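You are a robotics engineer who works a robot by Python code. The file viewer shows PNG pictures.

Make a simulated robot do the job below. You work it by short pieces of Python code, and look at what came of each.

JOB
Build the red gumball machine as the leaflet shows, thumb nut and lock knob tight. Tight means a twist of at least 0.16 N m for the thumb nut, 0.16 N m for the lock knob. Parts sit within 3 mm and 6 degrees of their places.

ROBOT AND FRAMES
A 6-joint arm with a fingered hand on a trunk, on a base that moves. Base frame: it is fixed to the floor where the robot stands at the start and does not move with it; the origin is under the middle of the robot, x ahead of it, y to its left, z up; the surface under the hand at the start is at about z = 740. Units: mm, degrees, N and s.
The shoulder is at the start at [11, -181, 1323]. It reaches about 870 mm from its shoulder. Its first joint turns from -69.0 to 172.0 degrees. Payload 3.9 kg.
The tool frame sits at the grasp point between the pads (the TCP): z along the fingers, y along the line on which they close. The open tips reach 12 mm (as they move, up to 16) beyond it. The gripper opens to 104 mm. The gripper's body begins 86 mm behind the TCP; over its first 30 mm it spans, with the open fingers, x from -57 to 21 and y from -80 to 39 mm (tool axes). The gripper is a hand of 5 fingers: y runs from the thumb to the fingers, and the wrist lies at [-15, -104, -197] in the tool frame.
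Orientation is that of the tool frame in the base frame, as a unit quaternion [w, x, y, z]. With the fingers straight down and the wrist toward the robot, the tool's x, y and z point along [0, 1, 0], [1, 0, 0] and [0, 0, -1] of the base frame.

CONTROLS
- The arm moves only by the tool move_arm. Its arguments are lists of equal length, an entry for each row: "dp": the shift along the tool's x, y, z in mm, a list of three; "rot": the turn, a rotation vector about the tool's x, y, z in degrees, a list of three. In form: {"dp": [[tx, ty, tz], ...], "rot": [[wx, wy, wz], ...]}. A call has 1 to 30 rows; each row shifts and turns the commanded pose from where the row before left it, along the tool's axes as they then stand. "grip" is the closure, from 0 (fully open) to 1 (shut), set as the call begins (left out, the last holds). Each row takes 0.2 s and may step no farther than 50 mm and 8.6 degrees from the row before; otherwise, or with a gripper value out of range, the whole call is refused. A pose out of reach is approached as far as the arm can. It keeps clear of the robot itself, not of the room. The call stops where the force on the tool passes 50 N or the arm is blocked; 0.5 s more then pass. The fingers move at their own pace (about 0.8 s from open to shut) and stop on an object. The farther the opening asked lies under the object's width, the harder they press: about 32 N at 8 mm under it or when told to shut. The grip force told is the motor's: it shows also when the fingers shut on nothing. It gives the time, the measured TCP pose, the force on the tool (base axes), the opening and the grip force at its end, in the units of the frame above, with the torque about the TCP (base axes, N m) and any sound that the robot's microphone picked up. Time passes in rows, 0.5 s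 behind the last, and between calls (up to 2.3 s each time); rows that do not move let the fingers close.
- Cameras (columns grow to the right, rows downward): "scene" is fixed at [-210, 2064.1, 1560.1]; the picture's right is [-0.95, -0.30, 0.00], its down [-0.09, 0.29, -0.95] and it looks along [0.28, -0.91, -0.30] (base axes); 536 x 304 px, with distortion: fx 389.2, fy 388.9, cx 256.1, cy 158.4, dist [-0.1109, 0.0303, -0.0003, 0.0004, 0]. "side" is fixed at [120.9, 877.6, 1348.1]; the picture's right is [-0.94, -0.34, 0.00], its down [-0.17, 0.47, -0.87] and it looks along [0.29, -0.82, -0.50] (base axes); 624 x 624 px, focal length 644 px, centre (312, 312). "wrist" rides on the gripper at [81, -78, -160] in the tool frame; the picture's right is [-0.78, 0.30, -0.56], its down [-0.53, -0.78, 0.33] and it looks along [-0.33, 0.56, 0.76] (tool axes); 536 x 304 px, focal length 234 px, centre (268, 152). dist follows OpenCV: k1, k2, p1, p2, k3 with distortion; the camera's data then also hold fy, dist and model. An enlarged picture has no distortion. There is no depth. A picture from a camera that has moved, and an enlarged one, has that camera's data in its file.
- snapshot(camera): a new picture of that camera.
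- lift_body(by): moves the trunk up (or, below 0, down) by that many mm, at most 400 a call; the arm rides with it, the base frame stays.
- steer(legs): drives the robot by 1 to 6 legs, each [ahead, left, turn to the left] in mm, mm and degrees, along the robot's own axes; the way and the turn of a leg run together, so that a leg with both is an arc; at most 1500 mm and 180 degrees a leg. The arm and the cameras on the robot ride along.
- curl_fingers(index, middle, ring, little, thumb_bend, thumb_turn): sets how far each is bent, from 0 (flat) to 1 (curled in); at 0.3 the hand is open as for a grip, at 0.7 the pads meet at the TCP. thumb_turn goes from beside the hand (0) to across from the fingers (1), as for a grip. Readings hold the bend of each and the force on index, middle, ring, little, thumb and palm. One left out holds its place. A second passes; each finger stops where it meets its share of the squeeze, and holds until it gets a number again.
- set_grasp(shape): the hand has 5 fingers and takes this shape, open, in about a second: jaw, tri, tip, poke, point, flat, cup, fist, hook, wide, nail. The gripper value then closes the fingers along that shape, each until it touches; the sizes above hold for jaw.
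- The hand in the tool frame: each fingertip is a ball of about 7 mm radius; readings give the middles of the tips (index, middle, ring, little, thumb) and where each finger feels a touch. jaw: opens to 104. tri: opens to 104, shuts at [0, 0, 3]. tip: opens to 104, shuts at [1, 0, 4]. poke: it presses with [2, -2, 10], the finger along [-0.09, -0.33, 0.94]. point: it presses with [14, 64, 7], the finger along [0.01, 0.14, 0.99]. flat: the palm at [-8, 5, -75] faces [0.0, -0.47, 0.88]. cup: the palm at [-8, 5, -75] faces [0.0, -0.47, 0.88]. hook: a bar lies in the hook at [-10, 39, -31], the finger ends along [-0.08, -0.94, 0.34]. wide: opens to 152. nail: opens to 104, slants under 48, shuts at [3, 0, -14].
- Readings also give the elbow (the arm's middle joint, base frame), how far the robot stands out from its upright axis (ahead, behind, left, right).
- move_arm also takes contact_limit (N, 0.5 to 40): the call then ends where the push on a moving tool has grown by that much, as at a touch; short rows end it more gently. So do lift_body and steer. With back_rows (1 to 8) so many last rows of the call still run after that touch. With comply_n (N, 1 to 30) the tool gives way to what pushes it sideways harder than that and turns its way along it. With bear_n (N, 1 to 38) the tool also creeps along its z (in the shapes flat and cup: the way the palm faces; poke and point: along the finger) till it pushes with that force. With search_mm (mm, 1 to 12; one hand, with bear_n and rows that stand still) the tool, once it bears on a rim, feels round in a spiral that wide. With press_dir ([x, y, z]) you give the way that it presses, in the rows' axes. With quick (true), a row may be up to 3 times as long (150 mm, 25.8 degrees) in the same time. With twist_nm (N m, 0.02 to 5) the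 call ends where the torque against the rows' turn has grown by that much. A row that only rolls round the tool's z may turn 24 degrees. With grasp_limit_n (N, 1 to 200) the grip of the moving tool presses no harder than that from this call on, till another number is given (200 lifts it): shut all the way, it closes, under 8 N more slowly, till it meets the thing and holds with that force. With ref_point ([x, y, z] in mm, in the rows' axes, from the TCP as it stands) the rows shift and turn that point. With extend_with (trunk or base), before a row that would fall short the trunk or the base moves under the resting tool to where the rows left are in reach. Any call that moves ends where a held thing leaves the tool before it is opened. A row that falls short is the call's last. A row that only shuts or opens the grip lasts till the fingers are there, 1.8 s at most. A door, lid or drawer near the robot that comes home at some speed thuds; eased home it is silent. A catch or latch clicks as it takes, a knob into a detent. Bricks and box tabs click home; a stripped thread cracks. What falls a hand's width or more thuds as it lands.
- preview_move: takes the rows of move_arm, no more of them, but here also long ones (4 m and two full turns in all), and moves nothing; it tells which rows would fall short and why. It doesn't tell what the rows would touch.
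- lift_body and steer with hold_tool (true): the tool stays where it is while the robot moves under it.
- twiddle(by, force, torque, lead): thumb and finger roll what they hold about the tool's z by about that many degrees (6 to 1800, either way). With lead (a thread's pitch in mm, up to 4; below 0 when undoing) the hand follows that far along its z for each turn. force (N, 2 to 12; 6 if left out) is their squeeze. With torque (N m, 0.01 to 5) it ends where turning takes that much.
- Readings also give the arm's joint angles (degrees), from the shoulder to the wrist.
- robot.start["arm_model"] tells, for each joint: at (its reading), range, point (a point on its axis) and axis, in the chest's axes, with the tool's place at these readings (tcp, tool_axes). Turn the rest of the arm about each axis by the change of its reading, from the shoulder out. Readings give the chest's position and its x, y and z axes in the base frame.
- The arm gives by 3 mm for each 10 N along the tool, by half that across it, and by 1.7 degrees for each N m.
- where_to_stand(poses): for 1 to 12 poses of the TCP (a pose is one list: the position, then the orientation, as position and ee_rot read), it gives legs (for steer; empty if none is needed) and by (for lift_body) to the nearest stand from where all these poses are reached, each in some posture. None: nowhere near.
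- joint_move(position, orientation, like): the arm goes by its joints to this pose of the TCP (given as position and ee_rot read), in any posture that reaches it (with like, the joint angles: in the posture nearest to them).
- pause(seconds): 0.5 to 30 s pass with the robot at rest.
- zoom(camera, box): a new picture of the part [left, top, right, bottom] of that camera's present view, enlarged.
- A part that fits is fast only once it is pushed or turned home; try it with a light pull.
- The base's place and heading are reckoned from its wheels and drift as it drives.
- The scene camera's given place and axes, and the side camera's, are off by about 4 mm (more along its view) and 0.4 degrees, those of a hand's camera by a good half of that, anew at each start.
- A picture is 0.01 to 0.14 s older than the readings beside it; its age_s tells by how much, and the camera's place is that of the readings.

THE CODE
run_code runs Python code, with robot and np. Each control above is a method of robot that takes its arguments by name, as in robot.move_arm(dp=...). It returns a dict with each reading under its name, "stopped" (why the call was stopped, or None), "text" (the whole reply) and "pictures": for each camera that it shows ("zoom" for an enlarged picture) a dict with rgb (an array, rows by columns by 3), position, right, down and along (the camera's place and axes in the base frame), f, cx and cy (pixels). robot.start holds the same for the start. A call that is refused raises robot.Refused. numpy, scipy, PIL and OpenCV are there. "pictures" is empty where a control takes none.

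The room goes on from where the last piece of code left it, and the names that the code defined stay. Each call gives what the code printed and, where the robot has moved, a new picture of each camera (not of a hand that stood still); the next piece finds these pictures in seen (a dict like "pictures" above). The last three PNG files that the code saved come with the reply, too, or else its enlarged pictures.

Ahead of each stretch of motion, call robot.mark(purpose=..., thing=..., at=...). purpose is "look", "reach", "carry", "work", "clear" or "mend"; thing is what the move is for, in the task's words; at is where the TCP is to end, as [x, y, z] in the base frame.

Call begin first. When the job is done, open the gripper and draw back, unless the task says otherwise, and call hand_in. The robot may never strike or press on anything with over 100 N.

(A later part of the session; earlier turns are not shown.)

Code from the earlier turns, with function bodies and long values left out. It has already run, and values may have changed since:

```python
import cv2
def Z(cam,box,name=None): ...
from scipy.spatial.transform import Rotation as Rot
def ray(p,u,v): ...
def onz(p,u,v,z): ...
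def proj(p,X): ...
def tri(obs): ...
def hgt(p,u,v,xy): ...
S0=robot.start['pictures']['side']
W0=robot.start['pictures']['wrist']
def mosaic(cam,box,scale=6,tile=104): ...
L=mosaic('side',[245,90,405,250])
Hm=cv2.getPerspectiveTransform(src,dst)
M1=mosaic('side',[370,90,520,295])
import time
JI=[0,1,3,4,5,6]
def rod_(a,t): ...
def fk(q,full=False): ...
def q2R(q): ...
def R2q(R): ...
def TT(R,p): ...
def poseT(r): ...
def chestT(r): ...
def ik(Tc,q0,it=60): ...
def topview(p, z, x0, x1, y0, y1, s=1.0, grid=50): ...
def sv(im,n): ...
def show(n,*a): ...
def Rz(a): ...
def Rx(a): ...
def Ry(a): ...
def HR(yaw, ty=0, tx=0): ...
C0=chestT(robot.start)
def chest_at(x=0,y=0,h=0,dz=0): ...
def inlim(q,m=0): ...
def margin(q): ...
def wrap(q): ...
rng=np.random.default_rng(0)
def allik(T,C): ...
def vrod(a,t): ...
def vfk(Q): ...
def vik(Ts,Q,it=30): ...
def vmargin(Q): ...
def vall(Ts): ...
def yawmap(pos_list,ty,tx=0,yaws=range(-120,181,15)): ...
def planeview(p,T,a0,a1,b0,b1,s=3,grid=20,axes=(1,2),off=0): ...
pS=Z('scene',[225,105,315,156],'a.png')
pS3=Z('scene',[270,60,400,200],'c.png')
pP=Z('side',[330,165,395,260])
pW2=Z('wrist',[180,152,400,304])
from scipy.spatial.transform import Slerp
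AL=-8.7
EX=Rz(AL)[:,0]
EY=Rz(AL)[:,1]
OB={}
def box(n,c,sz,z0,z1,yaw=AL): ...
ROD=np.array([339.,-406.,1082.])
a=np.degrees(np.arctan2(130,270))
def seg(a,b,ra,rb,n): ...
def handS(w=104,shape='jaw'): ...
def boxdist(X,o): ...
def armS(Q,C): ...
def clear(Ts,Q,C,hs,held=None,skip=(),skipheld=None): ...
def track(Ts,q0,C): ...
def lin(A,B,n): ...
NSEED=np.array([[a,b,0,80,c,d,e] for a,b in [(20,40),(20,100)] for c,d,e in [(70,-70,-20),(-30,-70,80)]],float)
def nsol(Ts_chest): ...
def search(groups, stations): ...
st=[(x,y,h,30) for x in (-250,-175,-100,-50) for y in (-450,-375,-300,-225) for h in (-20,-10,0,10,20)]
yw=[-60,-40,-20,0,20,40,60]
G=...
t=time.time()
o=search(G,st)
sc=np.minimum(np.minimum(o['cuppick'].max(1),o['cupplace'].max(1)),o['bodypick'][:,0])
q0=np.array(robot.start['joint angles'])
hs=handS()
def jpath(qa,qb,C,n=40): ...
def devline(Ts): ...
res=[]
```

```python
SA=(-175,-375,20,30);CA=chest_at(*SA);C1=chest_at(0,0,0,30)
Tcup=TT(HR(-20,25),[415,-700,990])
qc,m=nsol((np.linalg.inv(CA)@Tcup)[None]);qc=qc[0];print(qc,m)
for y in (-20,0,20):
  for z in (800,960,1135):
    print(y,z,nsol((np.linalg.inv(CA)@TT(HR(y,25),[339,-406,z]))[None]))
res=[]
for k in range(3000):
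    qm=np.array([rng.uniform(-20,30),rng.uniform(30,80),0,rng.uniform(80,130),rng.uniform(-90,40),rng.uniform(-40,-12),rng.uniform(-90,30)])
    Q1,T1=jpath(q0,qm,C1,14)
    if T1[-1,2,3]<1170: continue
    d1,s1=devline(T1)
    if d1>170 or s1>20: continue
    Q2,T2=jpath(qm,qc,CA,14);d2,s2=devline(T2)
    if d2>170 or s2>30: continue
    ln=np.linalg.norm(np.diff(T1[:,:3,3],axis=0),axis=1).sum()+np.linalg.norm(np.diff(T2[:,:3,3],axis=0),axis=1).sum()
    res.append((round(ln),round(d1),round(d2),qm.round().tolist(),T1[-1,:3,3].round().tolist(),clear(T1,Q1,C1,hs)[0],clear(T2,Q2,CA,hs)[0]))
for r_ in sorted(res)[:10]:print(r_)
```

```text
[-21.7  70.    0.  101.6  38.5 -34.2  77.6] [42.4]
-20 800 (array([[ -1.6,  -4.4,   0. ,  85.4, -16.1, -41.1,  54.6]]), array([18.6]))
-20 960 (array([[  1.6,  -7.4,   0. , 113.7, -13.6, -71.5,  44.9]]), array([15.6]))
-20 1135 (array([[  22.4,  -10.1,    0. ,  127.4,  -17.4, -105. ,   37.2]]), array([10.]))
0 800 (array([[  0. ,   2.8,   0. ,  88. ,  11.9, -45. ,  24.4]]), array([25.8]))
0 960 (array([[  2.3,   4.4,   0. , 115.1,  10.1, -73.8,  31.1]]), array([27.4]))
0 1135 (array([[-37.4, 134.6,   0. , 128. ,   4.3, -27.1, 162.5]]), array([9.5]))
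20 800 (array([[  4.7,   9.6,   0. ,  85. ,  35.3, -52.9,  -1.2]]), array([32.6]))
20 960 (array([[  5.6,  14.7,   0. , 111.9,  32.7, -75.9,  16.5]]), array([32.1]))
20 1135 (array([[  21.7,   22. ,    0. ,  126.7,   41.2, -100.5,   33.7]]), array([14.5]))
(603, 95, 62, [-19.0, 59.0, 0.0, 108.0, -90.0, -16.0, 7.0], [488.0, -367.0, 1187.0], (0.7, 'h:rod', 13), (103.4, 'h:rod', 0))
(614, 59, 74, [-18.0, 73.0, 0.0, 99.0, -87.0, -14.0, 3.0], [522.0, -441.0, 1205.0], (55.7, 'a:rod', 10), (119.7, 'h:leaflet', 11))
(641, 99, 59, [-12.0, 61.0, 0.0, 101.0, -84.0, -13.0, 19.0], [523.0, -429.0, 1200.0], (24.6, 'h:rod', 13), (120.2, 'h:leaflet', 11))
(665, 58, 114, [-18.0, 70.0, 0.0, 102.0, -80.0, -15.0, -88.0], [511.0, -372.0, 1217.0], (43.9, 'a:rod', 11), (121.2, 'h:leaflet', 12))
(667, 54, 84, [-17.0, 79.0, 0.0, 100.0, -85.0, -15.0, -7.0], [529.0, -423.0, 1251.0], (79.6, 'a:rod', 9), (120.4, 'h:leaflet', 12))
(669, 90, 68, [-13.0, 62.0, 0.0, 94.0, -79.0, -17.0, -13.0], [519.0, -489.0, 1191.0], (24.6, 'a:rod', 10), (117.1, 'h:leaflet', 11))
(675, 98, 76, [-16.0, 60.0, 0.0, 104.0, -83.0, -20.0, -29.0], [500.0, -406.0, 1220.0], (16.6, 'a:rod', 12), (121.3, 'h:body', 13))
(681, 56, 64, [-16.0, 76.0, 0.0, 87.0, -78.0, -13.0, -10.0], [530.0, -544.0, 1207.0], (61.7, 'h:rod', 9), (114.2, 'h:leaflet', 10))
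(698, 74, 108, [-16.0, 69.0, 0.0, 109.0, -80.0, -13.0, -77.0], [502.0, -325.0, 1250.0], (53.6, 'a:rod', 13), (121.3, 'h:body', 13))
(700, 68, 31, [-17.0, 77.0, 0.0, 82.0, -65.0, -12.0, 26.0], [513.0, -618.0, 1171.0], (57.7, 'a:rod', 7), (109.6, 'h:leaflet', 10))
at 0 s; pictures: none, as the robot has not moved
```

```python
LOG=[];ST={'r':robot.start}
def rep(r,full=False):
    ST['r']=r
    print('t%.1f'%r['time_s'],'stop:',r['stopped'],'pos',r['position'],'F',r['force'],'M',r['moment'],'w',r['width'],'ff',r['finger_force'],'q',r['joint angles'],'base',r['robot x, y, heading'])
    if full: print(r['text'])
    return r
robot.mark(purpose='reach',thing='white cash cup',at=[430,-712,781])
r=rep(robot.lift_body(by=30),True)
qm=np.array([-17,79,0,100,-85,-15,-7.])
Tm=chestT(r)@fk(qm);print(Tm)
r=rep(robot.joint_move(position=Tm[:3,3].tolist(),orientation=R2q(Tm[:3,:3]),like=qm.tolist()),True)
```

```text
t1.1 stop: None pos [448.9, -239.4, 1066.6] F [-0.1, 0.4, 1.1] M [0.03, -0.02, 0.04] w 103.7 ff 0.0 q [16.4, 37.1, 0.0, 117.7, -145.6, 92.0, -163.7] base [-1.2, 3.7, -0.1]
time_s: 1.1
position: [448.9, -239.4, 1066.6]
ee_rot: [-0.002, 0.707, 0.707, 0.0]
force: [-0.1, 0.4, 1.1]
moment: [0.03, -0.02, 0.04]
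width: 103.7
finger_force: 0.0
shape: jaw
bend: [0.3, 0.3, 0.3, 0.3, 0.3, 0.97]
finger forces: [0.1, 0.0, 0.1, 0.1, 0.1, 0.1]
fingertips: [[6.3, 57.9, 2.4], [-10.6, 58.8, 4.2], [-28.5, 58.9, -0.4], [-43.6, 57.6, -19.4], [-0.1, -59.5, 1.9]]
joint angles: [16.4, 37.1, 0.0, 117.7, -145.6, 92.0, -163.7]
elbow: [111.0, -379.0, 1107.7]
trunk travel left (down, up): [-455.0, 2.0]
robot x, y, heading: [-1.2, 3.7, -0.1]
stands out: [525.0, 284.0, 284.0, 457.0]
chest position: [-29.0, -1.6, 1352.7]
chest axes: [[1.0, 0.0, -0.0005], [0.0, 1.0, 0.0015], [0.0005, -0.0015, 1.0]]
[[   0.1    0.6    0.8  528.8]
 [  -1.     0.2   -0.  -425.4]
 [  -0.2   -0.8    0.6 1246. ]
 [   0.     0.     0.     1. ]]
t6.2 stop: None pos [529.6, -425.6, 1245.7] F [0.3, 0.4, -0.4] M [-0.02, -0.03, 0.01] w 103.3 ff 0.0 q [-15.7, 76.8, 0.0, 100.5, -83.0, -13.4, -11.2] base [-1.2, 3.7, -0.1]
time_s: 6.2
position: [529.6, -425.6, 1245.7]
ee_rot: [0.685, -0.274, 0.367, -0.567]
force: [0.3, 0.4, -0.4]
moment: [-0.02, -0.03, 0.01]
width: 103.3
finger_force: 0.0
shape: jaw
bend: [0.3, 0.3, 0.3, 0.3, 0.3, 0.97]
finger forces: [0.1, 0.1, 0.0, 0.0, 0.0, 0.1]
fingertips: [[6.3, 57.9, 2.4], [-10.6, 58.8, 4.2], [-28.5, 58.9, -0.4], [-43.6, 57.6, -19.4], [-0.1, -59.5, 1.9]]
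joint angles: [-15.7, 76.8, 0.0, 100.5, -83.0, -13.4, -11.2]
elbow: [17.1, -500.7, 1271.7]
trunk travel left (down, up): [-455.0, 2.0]
robot x, y, heading: [-1.2, 3.7, -0.1]
stands out: [575.0, 284.0, 284.0, 570.0]
chest position: [-30.4, -2.6, 1352.4]
chest axes: [[1.0, 0.0, -0.0002], [0.0, 1.0, 0.0019], [0.0002, -0.0019, 1.0]]
at 6 s; pictures: scene, wrist, side
```

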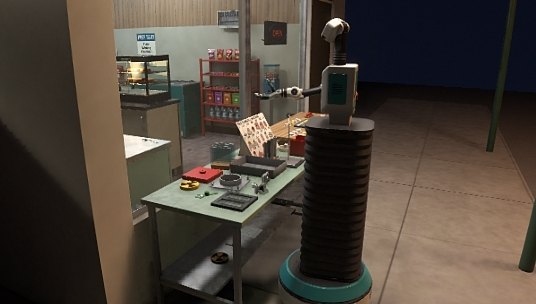

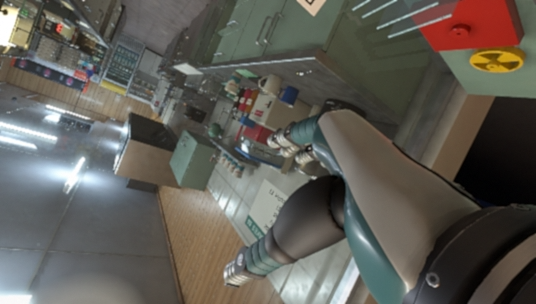

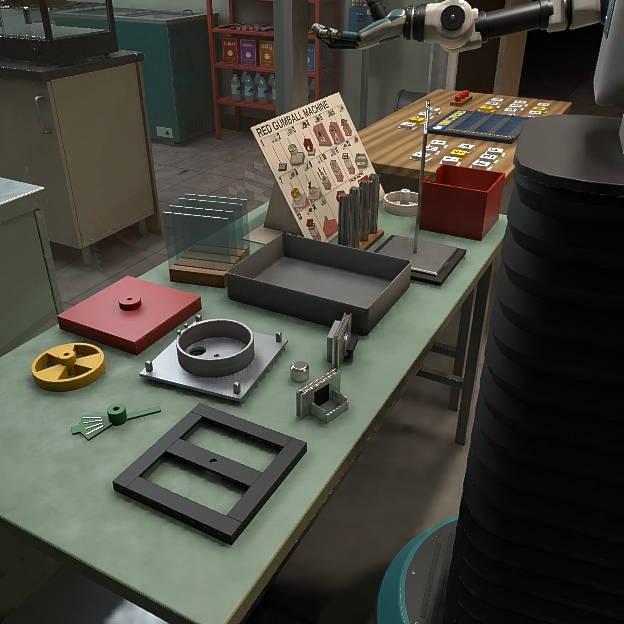

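```python
L=mosaic('side',[245,90,405,250])
R=cv2.warpPerspective(L['rgb'],Hm,(6*300+60,int(3*1.3*300)+60),flags=cv2.INTER_CUBIC)
sv(cv2.resize(R[:440,910:],None,fx=1.4,fy=1.4,interpolation=cv2.INTER_CUBIC),'a.png')
def leg_to(x,y,h):
    bx,by,bh=ST['r']['robot x, y, heading'];d=Rz(-bh)[:2,:2]@np.array([x-bx,y-by]);th=np.radians(h-bh)
    V=np.eye(2) if abs(th)<1e-4 else np.array([[np.sin(th),-(1-np.cos(th))],[1-np.cos(th),np.sin(th)]])/th
    v=np.linalg.solve(V,d);return [float(v[0]),float(v[1]),float(h-bh)]
lg=leg_to(-175,-372,20);print(lg)
r=rep(robot.steer(legs=[lg]),True)
```

```text
[-237.3176351055951, -341.76823069965803, 20.1]
t9.9 stop: None pos [472.8, -593.1, 1246.4] F [-0.4, -0.9, -0.7] M [-0.04, -0.03, 0.02] w 103.3 ff 0.0 q [-15.7, 76.8, 0.0, 100.5, -82.8, -13.4, -11.4] base [-166.5, -374.6, 20.5]
time_s: 9.9
position: [472.8, -593.1, 1246.4]
ee_rot: [0.774, -0.335, 0.312, -0.437]
force: [-0.4, -0.9, -0.7]
moment: [-0.04, -0.03, 0.02]
width: 103.3
finger_force: 0.0
shape: jaw
bend: [0.3, 0.3, 0.3, 0.3, 0.3, 0.97]
finger forces: [0.1, 0.0, 0.0, 0.0, 0.1, 0.0]
fingertips: [[6.3, 57.9, 2.4], [-10.6, 58.8, 4.2], [-28.5, 58.9, -0.4], [-43.6, 57.6, -19.4], [-0.1, -59.5, 1.9]]
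joint angles: [-15.7, 76.8, 0.0, 100.5, -82.8, -13.4, -11.4]
elbow: [19.7, -840.5, 1269.9]
trunk travel left (down, up): [-453.0, 4.0]
robot x, y, heading: [-166.5, -374.6, 20.5]
stands out: [575.0, 317.0, 284.0, 572.0]
chest position: [-197.7, -390.8, 1352.1]
chest axes: [[0.9382, 0.346, 0.0005], [-0.346, 0.9382, 0.0031], [0.0006, -0.0031, 1.0]]
at 10 s; pictures: scene, wrist, side, a.png
```

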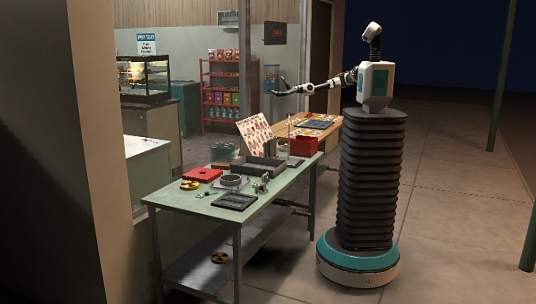

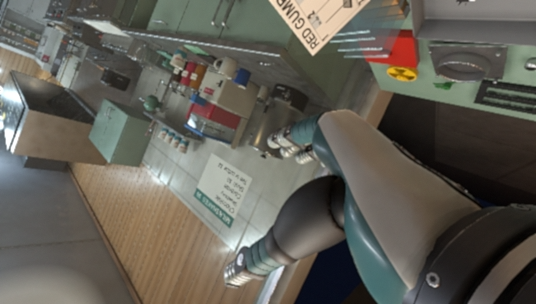

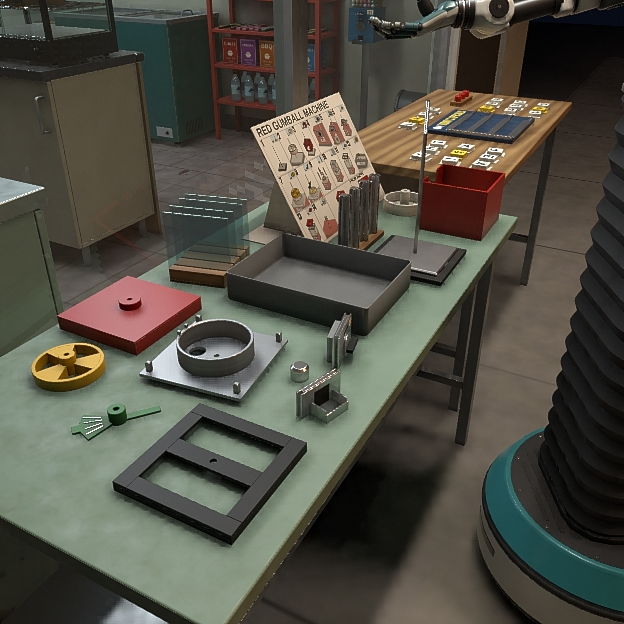

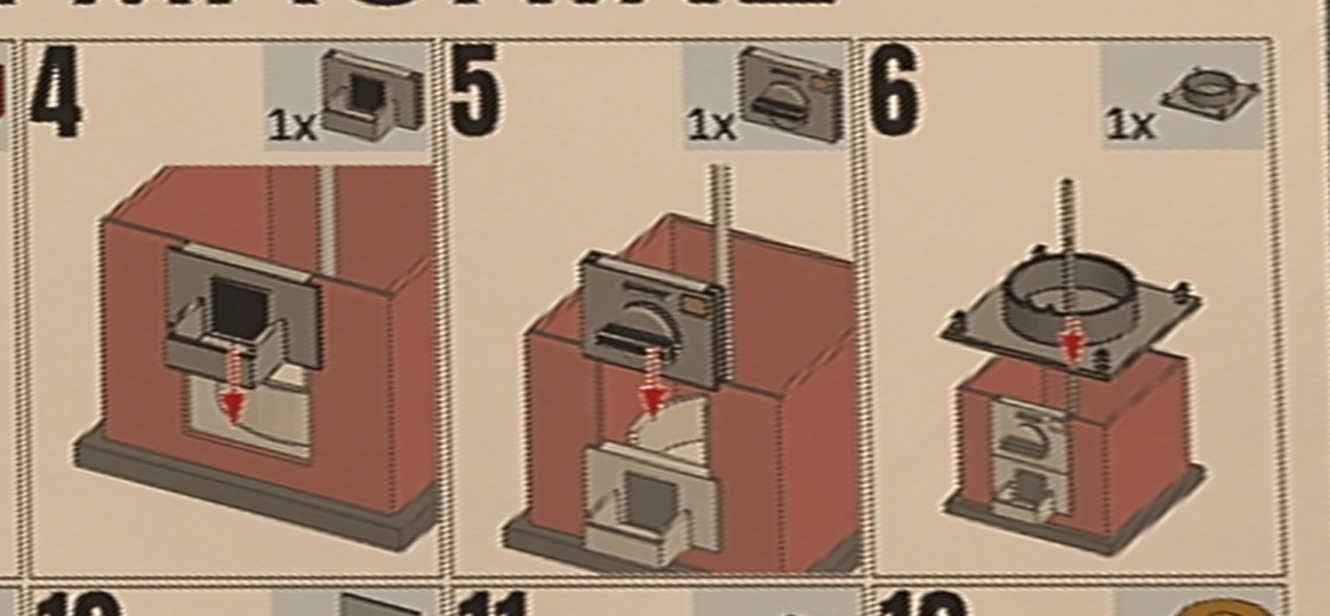

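```python
C=chestT(ST['r']);qn=np.array(ST['r']['joint angles'])
Tcup=TT(HR(-20,25),[415,-700,990])
qc,e=ik(np.linalg.inv(C)@Tcup,qc);print(qc,e)
Q2,T2=jpath(qn,qc,C);print(devline(T2),clear(T2,Q2,C,hs)[:3])
r=rep(robot.joint_move(position=Tcup[:3,3].tolist(),orientation=R2q(Tcup[:3,:3]),like=qc.tolist()))
print(poseT(r))
```

```text
[-27.   74.7   0.  102.7  35.  -30.5  86.1] 0.0
(np.float64(68.5115404158479), np.float64(0.0)) [(120.2, 'h:leaflet', 34), (121.3, 'h:body', 39), (180.4, 'h:rod', 0)]
t14.4 stop: None pos [414.2, -700.5, 989.6] F [0.1, 0.6, -0.3] M [0.01, -0.03, 0.05] w 103.3 ff 0.0 q [-26.8, 74.3, 0.0, 102.7, 34.9, -30.8, 85.8] base [-166.4, -374.2, 20.5]
[[   0.3    0.9    0.1  414.2]
 [   0.9   -0.3    0.4 -700.5]
 [   0.4   -0.    -0.9  989.6]
 [   0.     0.     0.     1. ]]
at 14 s; pictures: scene, wrist, side
```

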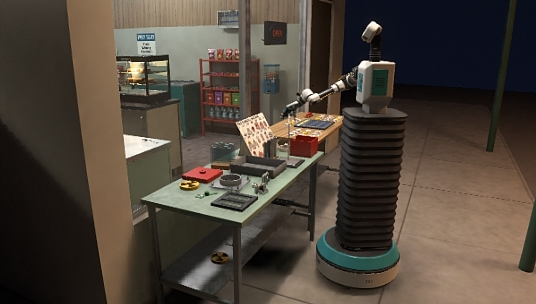

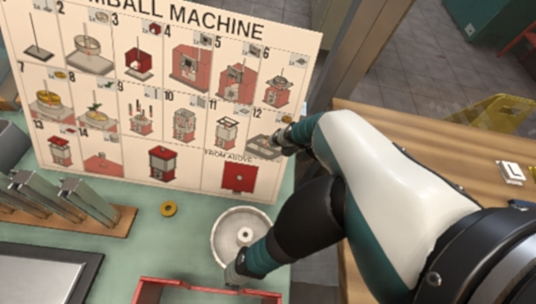

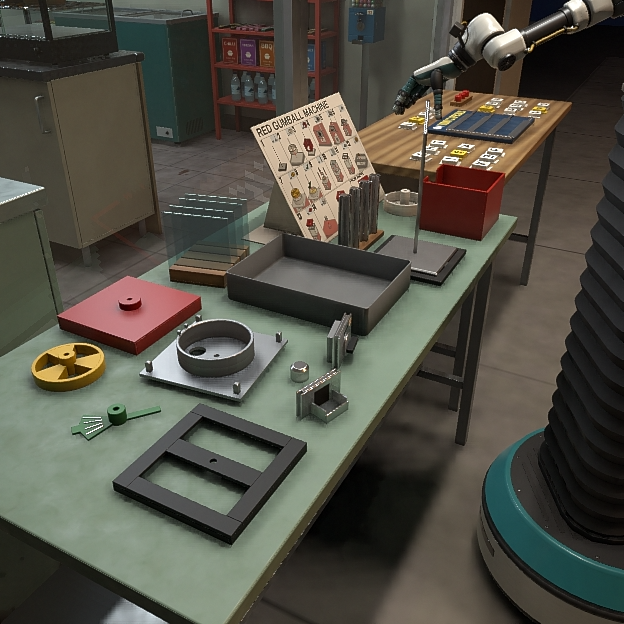

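```python
V={}
def grab(name,box=None,scale=4,tile=134):
    r=robot.snapshot(camera='wrist')
    q=mosaic('wrist',box or [0,0,536,304],scale=scale,tile=tile)
    q['T']=poseT(r) if 'ee_rot' in r else poseT(ST['r']);q['name']=name
    V[name]=q;return q
def crop(p,l,t,r,b,name=None,k=1,gamma=1.0,grid=0):
    im=p['rgb'][t:b,l:r]
    if gamma!=1: im=np.clip(255*(im/255.)**gamma,0,255).astype(np.uint8)
    if k!=1: im=cv2.resize(im,None,fx=k,fy=k,interpolation=cv2.INTER_CUBIC)
    im=np.ascontiguousarray(im)
    if name: sv(im,name)
    return im
r=robot.snapshot(camera='wrist');print(r.keys())
q=grab('w1');print(q['T'],q['position'],q['f'],q['cx'],q['cy'])
crop(q,0,500,1250,1216,'a.png')
crop(q,480,540,1140,820,'b.png',2)
```

```text
dict_keys(['stopped', 'text', 'taken', 'pictures'])
[[   0.3    0.9    0.1  414.2]
 [   0.9   -0.3    0.4 -700.5]
 [   0.4   -0.    -0.9  989.6]
 [   0.     0.     0.     1. ]] [ 343.8 -668.7 1170.1] 936.4 1072.0 608.0
at 14 s; pictures: a.png, b.png
```

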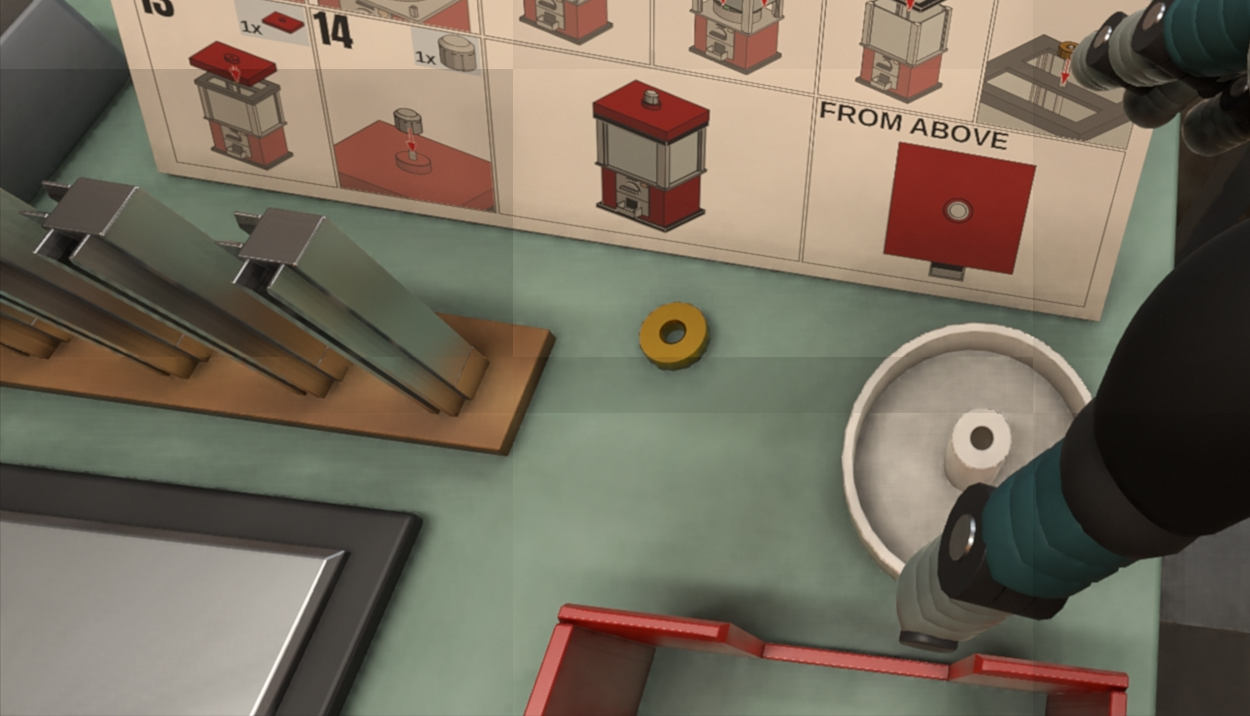

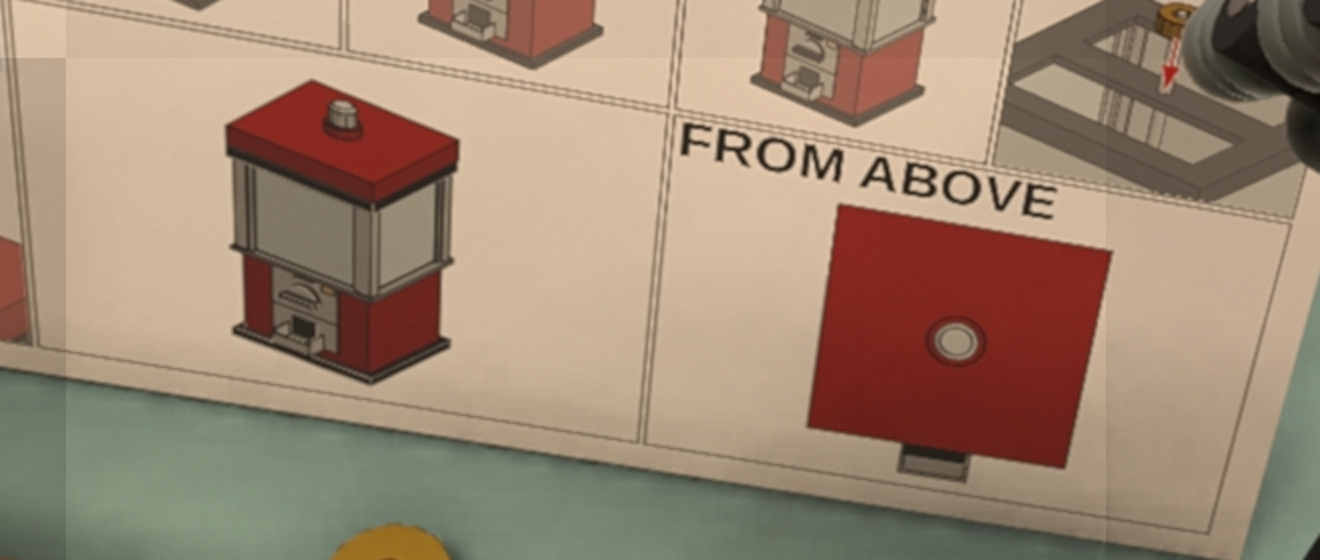

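```python
def circ(c,r,n=60,R=np.eye(3)):
    a=np.linspace(0,2*np.pi,n);return np.array(c)+np.c_[r*np.cos(a),r*np.sin(a),0*a]@R.T
def view(p,box,name,k=2,curves=(),pts=(),gamma=1.0,ticks=50):
    l,t,r,b=[int(x) for x in box];l=max(l,0);t=max(t,0)
    im=crop(p,l,t,r,b,None,k,gamma).copy()
    for cv in curves:
        uv=(proj(p,cv)-[l,t])*k-0.5
        cv2.polylines(im,[np.round(uv*16).astype(np.int32)],False,(0,255,0),1,cv2.LINE_AA,4)
    for X in pts:
        u,v=(proj(p,X)-[l,t])*k-0.5;cv2.drawMarker(im,(int(round(u)),int(round(v))),(255,0,255),cv2.MARKER_CROSS,9,1)
    if name: sv(im,name)
    return im
def ball(p,c,r):
    d=c-p['position'];d/=np.linalg.norm(d);a=np.cross(d,[0,0,1.]);a/=np.linalg.norm(a);return circ(c,r,40,np.c_[a,np.cross(d,a),d])
T=q['T'];tips=np.array(ST['r']['fingertips'])@T[:3,:3].T+T[:3,3]
view(q,[860,440,1260,1200],'a.png',1.5,[ball(q,c,7) for c in tips],tips)
print('cup hole',onz(q,981,938,789),'nut',onz(q,673,832,750))
print('base corner top',onz(q,419,1015,749),'plinth',onz(q,336,1056,758),'holder',onz(q,507,953,752),onz(q,552,830,752))
print('body corners',onz(q,563,1104,860),onz(q,1127,1175,860))
print(np.linalg.inv(T)@np.r_[q['position'],1],T[:3,:3].T@np.c_[q['right'],q['down'],q['along']]*1000)
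```

```text
cup hole [ 429.3 -705.2  789. ] nut [ 483.4 -575.   750. ]
base corner top [ 411.4 -495.7  749. ] plinth [ 396.7 -476.2  758. ] holder [ 433.1 -521.9  752. ] [ 482.9 -527.   752. ]
body corners [ 370.1 -583.9  860. ] [ 346.5 -741.1  860. ]
[  81.5  -77.4 -161.     1. ] [[-775.5 -534.  -336.7]
 [ 293.6 -777.2  556.5]
 [-558.9  332.7  759.5]]
at 14 s; pictures: a.png
```

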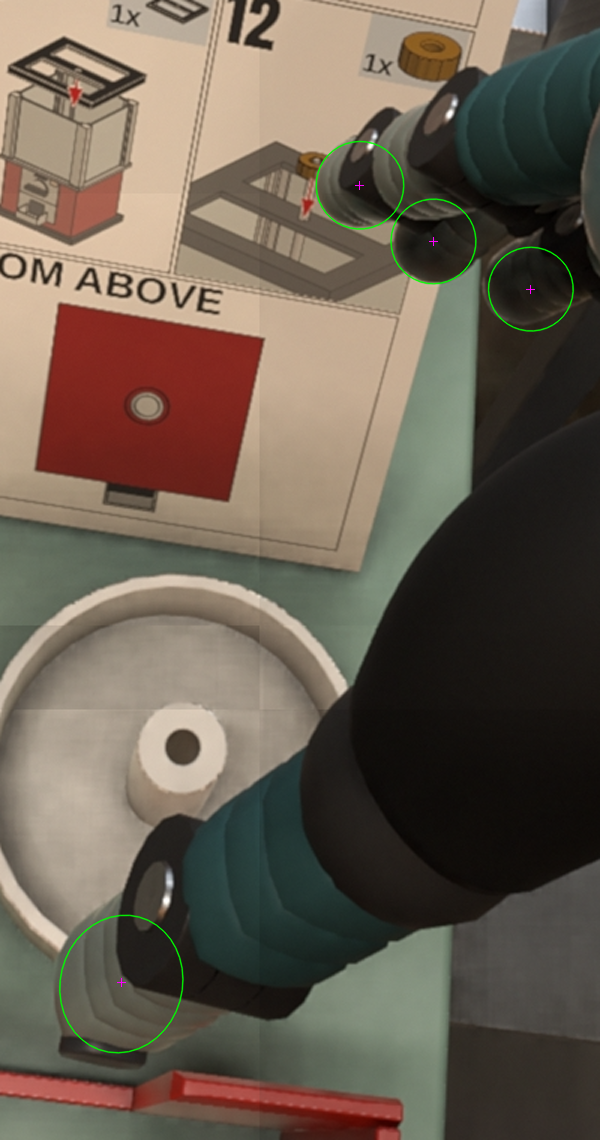

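```python
from scipy.ndimage import gaussian_filter1d
def dense(Ts,vmax,wmax,blend=0.8):
    # Ts: poses incl. start; returns dense poses and cumulative 'rows' measure
    D=[Ts[0]]
    for A,B in zip(Ts[:-1],Ts[1:]):
        d=np.linalg.norm(B[:3,3]-A[:3,3]);a=np.degrees(Rot.from_matrix(B[:3,:3]@A[:3,:3].T).magnitude())
        D+=lin(A,B,max(1,int(np.ceil(10*max(d/vmax,a/wmax)))))
    D=np.array(D)
    if len(Ts)>2 and blend>0:
        P=D[:,:3,3];Qt=Rot.from_matrix(D[:,:3,:3]).as_quat()
        for i in range(1,len(Qt)):
            if Qt[i]@Qt[i-1]<0:Qt[i]*=-1
        X=np.c_[P,Qt];k=min(len(X)-1,int(40*blend))
        Xp=np.r_[2*X[0]-X[k:0:-1],X,2*X[-1]-X[-2:-k-2:-1]]
        X=gaussian_filter1d(Xp,10*blend,axis=0,mode='nearest',truncate=3.5)[k:k+len(X)]
        X[0]=np.r_[P[0],Qt[0]];X[-1]=np.r_[P[-1],Qt[-1]]
        D=np.array([TT(Rot.from_quat(x[3:]).as_matrix(),x[:3]) for x in X])
    d=np.linalg.norm(np.diff(D[:,:3,3],axis=0),axis=1)/vmax
    a=np.degrees(Rot.from_matrix(D[1:,:3,:3]@D[:-1,:3,:3].transpose(0,2,1)).magnitude())/wmax
    return D,np.r_[0,np.cumsum(np.maximum(np.maximum(d,a),1e-9))]
def plan(way,vmax=42,wmax=7.5,start=None,blend=0.8,ease=True):
    T0_=cur() if start is None else start
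    D,s=dense([T0_]+list(way),vmax,wmax,blend);S=s[-1]
    n=int(np.ceil(S+(1.0 if ease and S>1 else 0)))
    w=np.ones(n)
    if ease and n>2: w[0]=w[-1]=0.5
    u=np.cumsum(w)/w.sum()*S
    sl=Slerp(s,Rot.from_matrix(D[:,:3,:3]));u=np.clip(u,0,S)
    P=np.stack([np.interp(u,s,D[:,i,3]) for i in range(3)],1)
    return [T0_]+[TT(R_,p_) for R_,p_ in zip(sl(u).as_matrix(),P)]
def rows(Ts):
    dp=[];ro=[]
    for A,B in zip(Ts[:-1],Ts[1:]):
        dp.append((A[:3,:3].T@(B[:3,3]-A[:3,3])).round(3).tolist());ro.append(np.degrees(Rot.from_matrix(A[:3,:3].T@B[:3,:3]).as_rotvec()).round(4).tolist())
    return dp,ro
def cur(): return poseT(ST['r'])
WO={'T':np.eye(4)}   # world <- odometry
def check(Ts,hs,held=None,skip=(),skipheld=None,q=None,C=None,n=4):
    C=chestT(ST['r']) if C is None else C
    Q,E=track(Ts,ST['r']['joint angles'] if q is None else q,C)
    W=WO['T']
    print('rows',len(Ts)-1,'ikerr %.1f'%E.max(),'margin %.0f'%vmargin(Q).min(),'maxstep %.0f'%np.abs(np.diff(Q,axis=0)).max(),'min|q6| %.0f'%np.abs(Q[:,5]).min(),'qend',Q[-1][JI].round(),clear(W@np.array(Ts),Q,W@C,hs,held,skip,skipheld)[:n])
    return Q
def run(Ts,**kw):
    dp,ro=rows(Ts)
    for i in range(0,len(dp),30):
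        r=rep(robot.move_arm(dp=dp[i:i+30],rot=ro[i:i+30],**kw))
        if r['stopped']: print(r['text']);break
    T=cur();print('  err',T[:3,3]-Ts[-1][:3,3],np.degrees(Rot.from_matrix(T[:3,:3]@Ts[-1][:3,:3].T).as_rotvec()).round(2).tolist())
    return r
def prev(Ts):
    dp,ro=rows(Ts);print(robot.preview_move(dp=dp[:30],rot=ro[:30])['text'])
r=rep(robot.set_grasp(shape='tip'));print(r['fingertips'],r['bend'])
Ts=plan([TT(HR(-20,25),[428,-705,850])])
check(Ts,handS(104,'tip'));prev(Ts)
```

```text
t15.3 stop: None pos [414.1, -700.5, 989.8] F [0.1, -1.1, 0.1] M [0.01, 0.0, -0.01] w 98.2 ff 0.1 q [-27.0, 74.5, 0.0, 102.7, 34.8, -30.7, 86.1] base [-166.4, -374.2, 20.5]
[[-0.6, 57.6, 2.0], [-8.0, -2.8, -44.7], [-24.0, -6.5, -51.9], [-36.6, -8.5, -56.5], [-0.1, -59.5, 1.9]] [0.31, 0.92, 0.93, 0.93, 0.3, 0.97]
rows 5 ikerr 0.0 margin 36 maxstep 15 min|q6| 27 qend [ -3.  42.  78.  39. -34.  43.] [(11.2, 'h:body', 4), (52.0, 'h:leaflet', 5), (73.7, 'h:cup', 5), (101.2, 'h:table', 5)]
every row is in reach
fingertips at the last pose, as now bent (base frame): [[484.0, -724.0, 849.0], [417.0, -729.0, 887.0], [406.0, -744.0, 887.0], [401.0, -756.0, 886.0], [374.0, -684.0, 848.0]]
at 15 s; pictures: scene, wrist, side
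```

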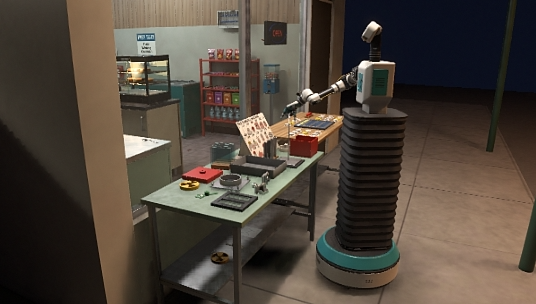

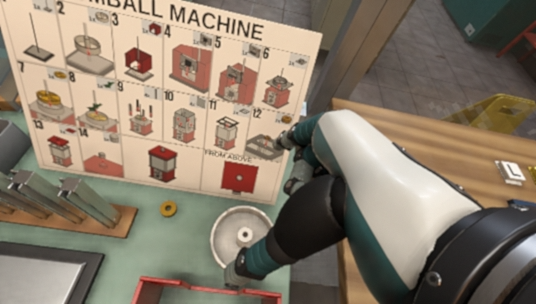

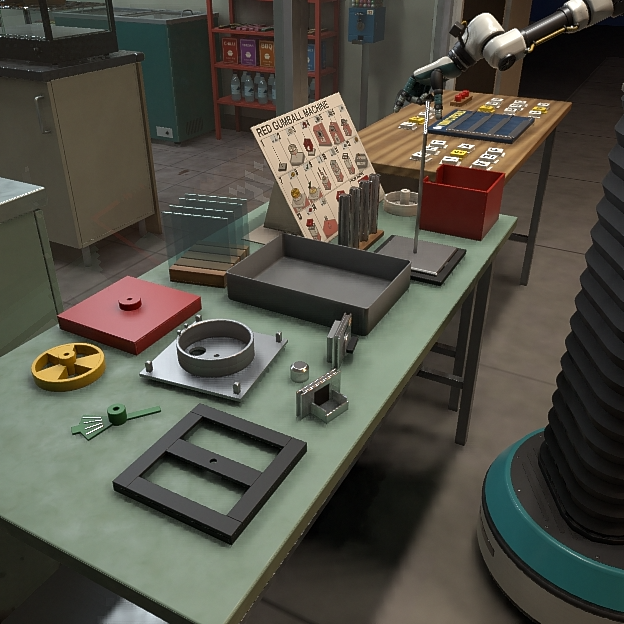

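```python
box('body',(280,-650),(160,160),740,860)
for y in (-80,-60,-40,-20,0,15):
    Ts=plan([TT(HR(y,25),[428,-705,850]),TT(HR(y,25),[429,-705,781])],blend=0);print(y,end=' ');check(Ts,handS(46,'tip'),skip=('cup',))
```

```text
-80 rows 11 ikerr 0.0 margin 36 maxstep 10 min|q6| 27 qend [ 11.  19.  56. -28. -54. 122.] [(-18.5, 'h:body', 11), (5.0, 'a:body', 11), (32.2, 'h:table', 11), (61.9, 'h:leaflet', 11)]
-60 rows 8 ikerr 0.0 margin 36 maxstep 12 min|q6| 27 qend [  5.  24.  61. -17. -40. 103.] [(-13.2, 'h:body', 8), (8.7, 'a:body', 8), (32.2, 'h:table', 8), (54.3, 'h:leaflet', 8)]
-40 rows 6 ikerr 0.0 margin 36 maxstep 14 min|q6| 27 qend [  2.  28.  63.   5. -29.  73.] [(-7.8, 'h:body', 6), (22.7, 'a:body', 6), (32.2, 'h:table', 6), (49.0, 'h:leaflet', 6)]
-20 rows 6 ikerr 0.0 margin 36 maxstep 17 min|q6| 27 qend [  5.  34.  61.  45. -28.  26.] [(5.2, 'h:body', 6), (32.2, 'h:table', 6), (46.8, 'h:leaflet', 6), (55.8, 'a:body', 6)]
0 rows 6 ikerr 0.0 margin 36 maxstep 26 min|q6| 27 qend [ 16.  39.  45.  79. -41. -23.] [(21.9, 'h:body', 6), (32.2, 'h:table', 6), (47.8, 'h:leaflet', 6), (85.4, 'a:body', 6)]
15 rows 8 ikerr 30.6 margin 6 maxstep 26 min|q6| 27 qend [ 41.  38.   8.  84. -57. -60.] [(32.2, 'h:table', 8), (37.6, 'h:body', 5), (38.3, 'h:leaflet', 8), (104.2, 'a:body', 8)]
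at 15 s; pictures: none, as the robot has not moved
```

```python
Ts=plan([TT(HR(-4,25),[429,-705,840])]);check(Ts,handS(70,'tip'))
r=run(Ts,grip=0.56);print(r['fingertips'])
q=grab('w2');crop(q,300,300,1500,1216,'a.png')
```

```text
rows 5 ikerr 0.0 margin 36 maxstep 21 min|q6| 27 qend [  3.  44.  69.  67. -39.   6.] [(24.7, 'h:body', 4), (62.2, 'h:leaflet', 5), (63.2, 'h:cup', 5), (91.2, 'h:table', 5)]
t16.9 stop: None pos [429.2, -702.3, 840.3] F [0.2, 0.2, 0.0] M [-0.02, -0.05, 0.02] w 45.0 ff 0.0 q [3.4, 43.9, 0.0, 69.5, 66.6, -38.8, 6.1] base [-166.4, -374.1, 20.5]
  err [0.2 2.7 0.3] [0.16, 0.01, 0.19]
[[0.5, 29.0, 3.6], [-9.3, -4.2, -47.1], [-25.8, -6.7, -54.8], [-36.6, -7.9, -61.1], [0.0, -30.4, 3.5]]
at 17 s; pictures: scene, wrist, side, a.png
```

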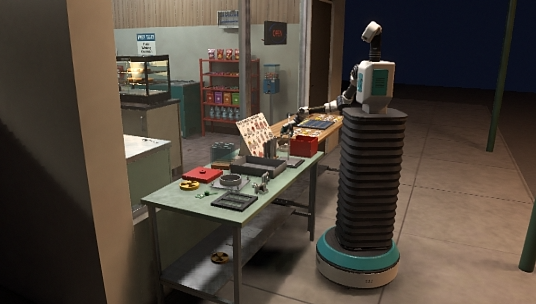

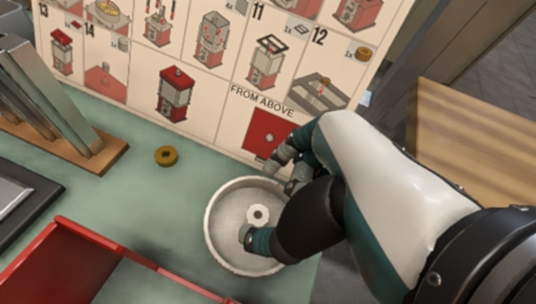

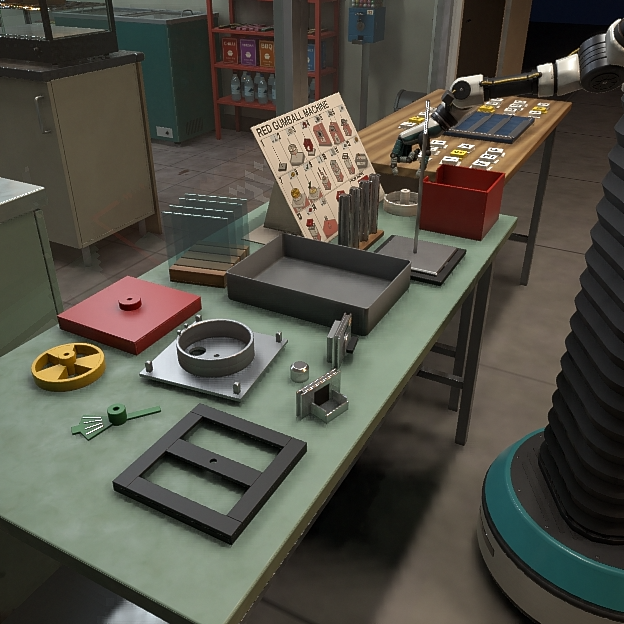

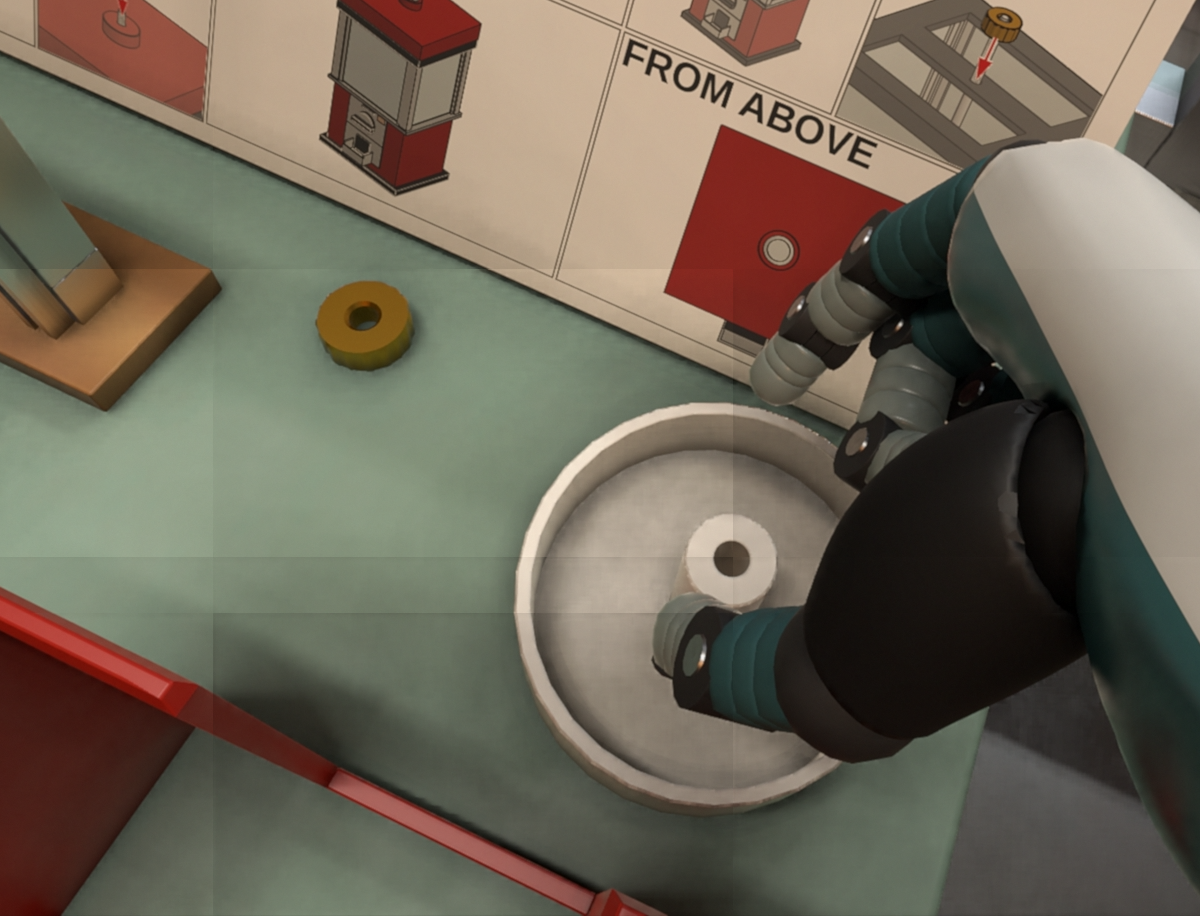

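```python
from scipy.optimize import least_squares
from scipy.ndimage import map_coordinates, gaussian_filter
def camT(p): return TT(Rot.from_matrix(np.c_[p['right'],p['down'],p['along']]).as_matrix(),p['position'])
def showT(T): print(T[:3,3].round(2).tolist(),np.degrees(Rot.from_matrix(T[:3,:3]).as_rotvec()).round(2).tolist())
TC=[]
for Tt,p in [(poseT(robot.start),W0),(V['w1']['T'],V['w1']),(poseT(r),r['pictures']['wrist']),(poseT(r),V['w2'])]:
    X=np.linalg.inv(Tt)@camT(p);TC.append(X);showT(X)
print(r['pictures']['wrist']['position'],V['w2']['position'],r['ee_rot'])
w1,w2=V['w1'],V['w2']
for n,a,b in [('hole',(981,938),(1031.5,858.5)),('nut',(673,832),(664.5,615.5)),('holder1',(507,953),(395,699)),('holder2',(552,830),(510,569)),('knobpic',(958,711),(1078,550)),('redTL',(899,642),(1021,425)),('redBL',(884,753),(965,591)),('slotbot',(763,1143),(632,1068))]:
    print(n,tri([(w1,*a),(w2,*b)]))
```

```text
Traceback (most recent call last):
  File "code31", line 7, in <module>
    for Tt,p in [(poseT(robot.start),W0),(V['w1']['T'],V['w1']),(poseT(r),r['pictures']['wrist']),(poseT(r),V['w2'])]:
                                                                          ~~~~~~~~~~~~~^^^^^^^^^
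KeyError: 'wrist'
at 17 s; pictures: none, as the robot has not moved
```

```python
X=np.linalg.inv(poseT(r))@camT(V['w2']);showT(X)
print(V['w2']['position'],r['ee_rot'],seen['wrist']['position'])
w1,w2=V['w1'],V['w2']
for n,a,b in [('hole',(981,938),(1031.5,858.5)),('nut',(673,832),(664.5,615.5)),('holder1',(507,953),(395,699)),('holder2',(552,830),(510,569)),('knobpic',(958,711),(1078,550)),('redTL',(899,642),(1021,425)),('redBL',(884,753),(965,591)),('slotbot',(763,1143),(632,1068))]:
    print(n,tri([(w1,*a),(w2,*b)]))
for X in TC: showT(X)
```

```text
[80.58, -78.85, -160.55] [-38.66, 38.55, 143.6]
[ 350.9 -692.4 1019.9] [-0.149, 0.713, 0.667, 0.159] [ 350.9 -692.4 1019.9]
hole (array([ 428.9, -704.9,  790.6]), [array([-0.3,  0.2]), array([ 0.7, -0. ])])
nut (array([ 482.7, -575.5,  752.1]), [array([ 0.1, -0.1]), array([-0.2,  0.2])])
holder1 (array([ 432. , -523.6,  756.9]), [array([-0.1,  0.2]), array([ 0.1, -0. ])])
holder2 (array([ 481. , -528.3,  756.6]), [array([-0.8,  1. ]), array([ 1.3, -0.8])])
knobpic (array([ 527.7, -694.1,  788. ]), [array([-0.8,  0.2]), array([1.4, 0.1])])
redTL (array([ 547.7, -666.7,  812.7]), [array([-0.5,  0.2]), array([0.9, 0. ])])
redBL (array([ 517.2, -662.6,  763. ]), [array([-0.4,  0.2]), array([ 0.8, -0.1])])
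slotbot (array([ 363.2, -628.2,  761. ]), [array([-0. ,  0.5]), array([ 0.3, -0.6])])
at 17 s; pictures: none, as the robot has not moved
```

```python
showT(np.linalg.inv(poseT(robot.start))@camT(W0));showT(np.linalg.inv(V['w1']['T'])@camT(V['w1']))
s=robot.snapshot(camera='wrist');print(s['text'],s['taken'],s['pictures']['wrist']['position'])
r2=robot.pause(seconds=0.5);print(r2['text'])
s=robot.snapshot(camera='wrist');print(s['pictures']['wrist']['position'])
showT(np.linalg.inv(poseT(r2))@camT(s['pictures']['wrist']))
```

```text
[80.25, -78.7, -160.67] [-38.75, 38.44, 143.54]
[81.47, -77.42, -160.98] [-38.84, 38.56, 143.64]
taken  [ 350.9 -692.4 1019.9]
time_s: 17.4
position: [429.2, -702.8, 840.5]
ee_rot: [-0.148, 0.714, 0.666, 0.158]
force: [-0.2, -0.1, -0.1]
mean force: [0.15, 0.18, -0.29]
moment: [0.02, -0.02, -0.02]
width: 45.0
finger_force: 0.1
shape: tip
bend: [0.52, 0.93, 0.95, 0.96, 0.53, 1.0]
finger forces: [0.0, 0.0, 0.0, 0.0, 0.0, 0.1]
fingertips: [[0.5, 29.0, 3.6], [-9.3, -4.2, -47.1], [-25.8, -6.7, -54.8], [-36.6, -7.9, -61.1], [0.0, -30.4, 3.5]]
joint angles: [3.3, 43.9, 0.0, 69.6, 66.4, -38.7, 6.3]
elbow: [23.0, -741.5, 1115.9]
trunk travel left (down, up): [-453.0, 4.0]
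robot x, y, heading: [-166.4, -374.1, 20.5]
stands out: [496.0, 317.0, 284.0, 608.0]
chest position: [-196.1, -387.2, 1352.8]
chest axes: [[0.9383, 0.3459, -0.0003], [-0.3459, 0.9383, 0.0019], [0.0009, -0.0017, 1.0]]
[ 351.7 -692.4 1020. ]
[80.38, -78.19, -160.5] [-38.44, 38.46, 143.53]
at 17 s; pictures: scene, wrist, side
```

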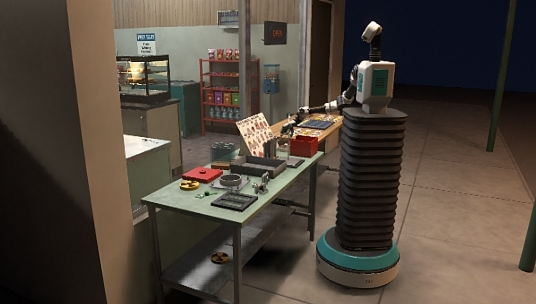

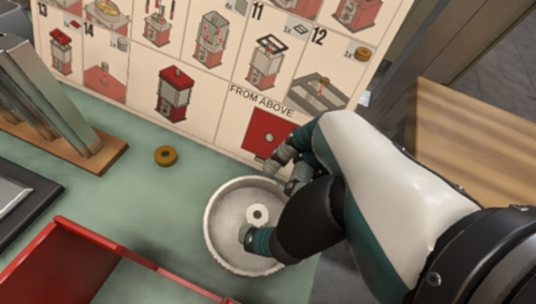

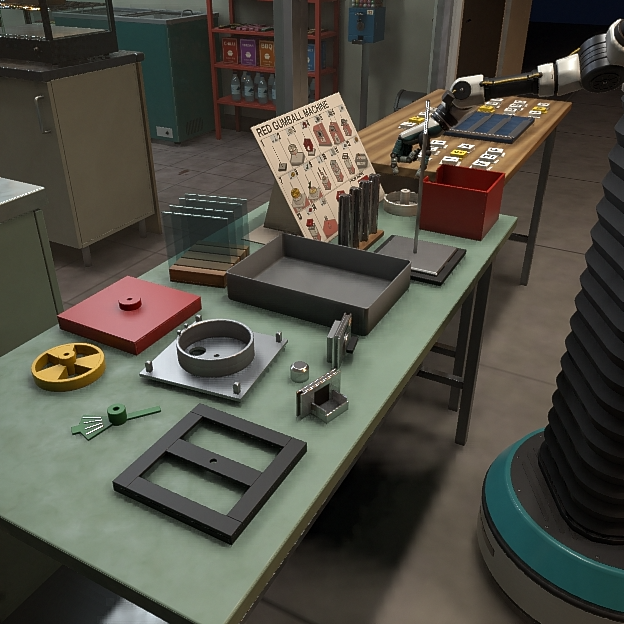

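```python
ST['r']=r2
TCAM=TT(Rot.from_rotvec(np.radians([-38.67,38.5,143.58])).as_matrix(),[80.7,-78.3,-160.65])
def cur():
    # mean of the pose reading and of the wrist camera's place
    A=poseT(ST['r']);B=camT(robot.snapshot(camera='wrist')['pictures']['wrist'])@np.linalg.inv(TCAM)
    if np.linalg.norm(A[:3,3]-B[:3,3])>4: print('pose/cam differ',A[:3,3]-B[:3,3])
    return TT(Rot.from_matrix([A[:3,:3],B[:3,:3]]).mean().as_matrix(),0.6*A[:3,3]+0.4*B[:3,3])
def at(R,tool_pt,world_pt): return TT(R,np.array(world_pt,float)-R@np.array(tool_pt,float))
Tg=at(HR(-4,25),[0.3,-0.7,3.6],[428.9,-704.9,781.5])
Ts=plan([Tg],vmax=20);check(Ts,handS(45,'tip'),skip=('cup',))
r=run(Ts)
q=grab('w3',[150,100,400,304]);crop(q,0,0,1000,816,'a.png')
```

```text
rows 4 ikerr 0.0 margin 49 maxstep 7 min|q6| 37 qend [ 12.  39.  51.  74. -37. -13.] [(21.4, 'h:body', 4), (35.8, 'h:table', 4), (48.7, 'h:leaflet', 4), (84.0, 'a:body', 4)]
t18.5 stop: None pos [429.0, -707.3, 783.2] F [0.4, -0.2, -0.7] M [0.0, -0.04, 0.03] w 45.0 ff 0.2 q [12.8, 38.5, 0.0, 50.5, 74.4, -37.2, -13.5] base [-166.4, -374.2, 20.5]
  err [-0.2 -0.5 -1.6] [0.13, -0.05, 0.18]
at 19 s; pictures: scene, wrist, side, a.png
```

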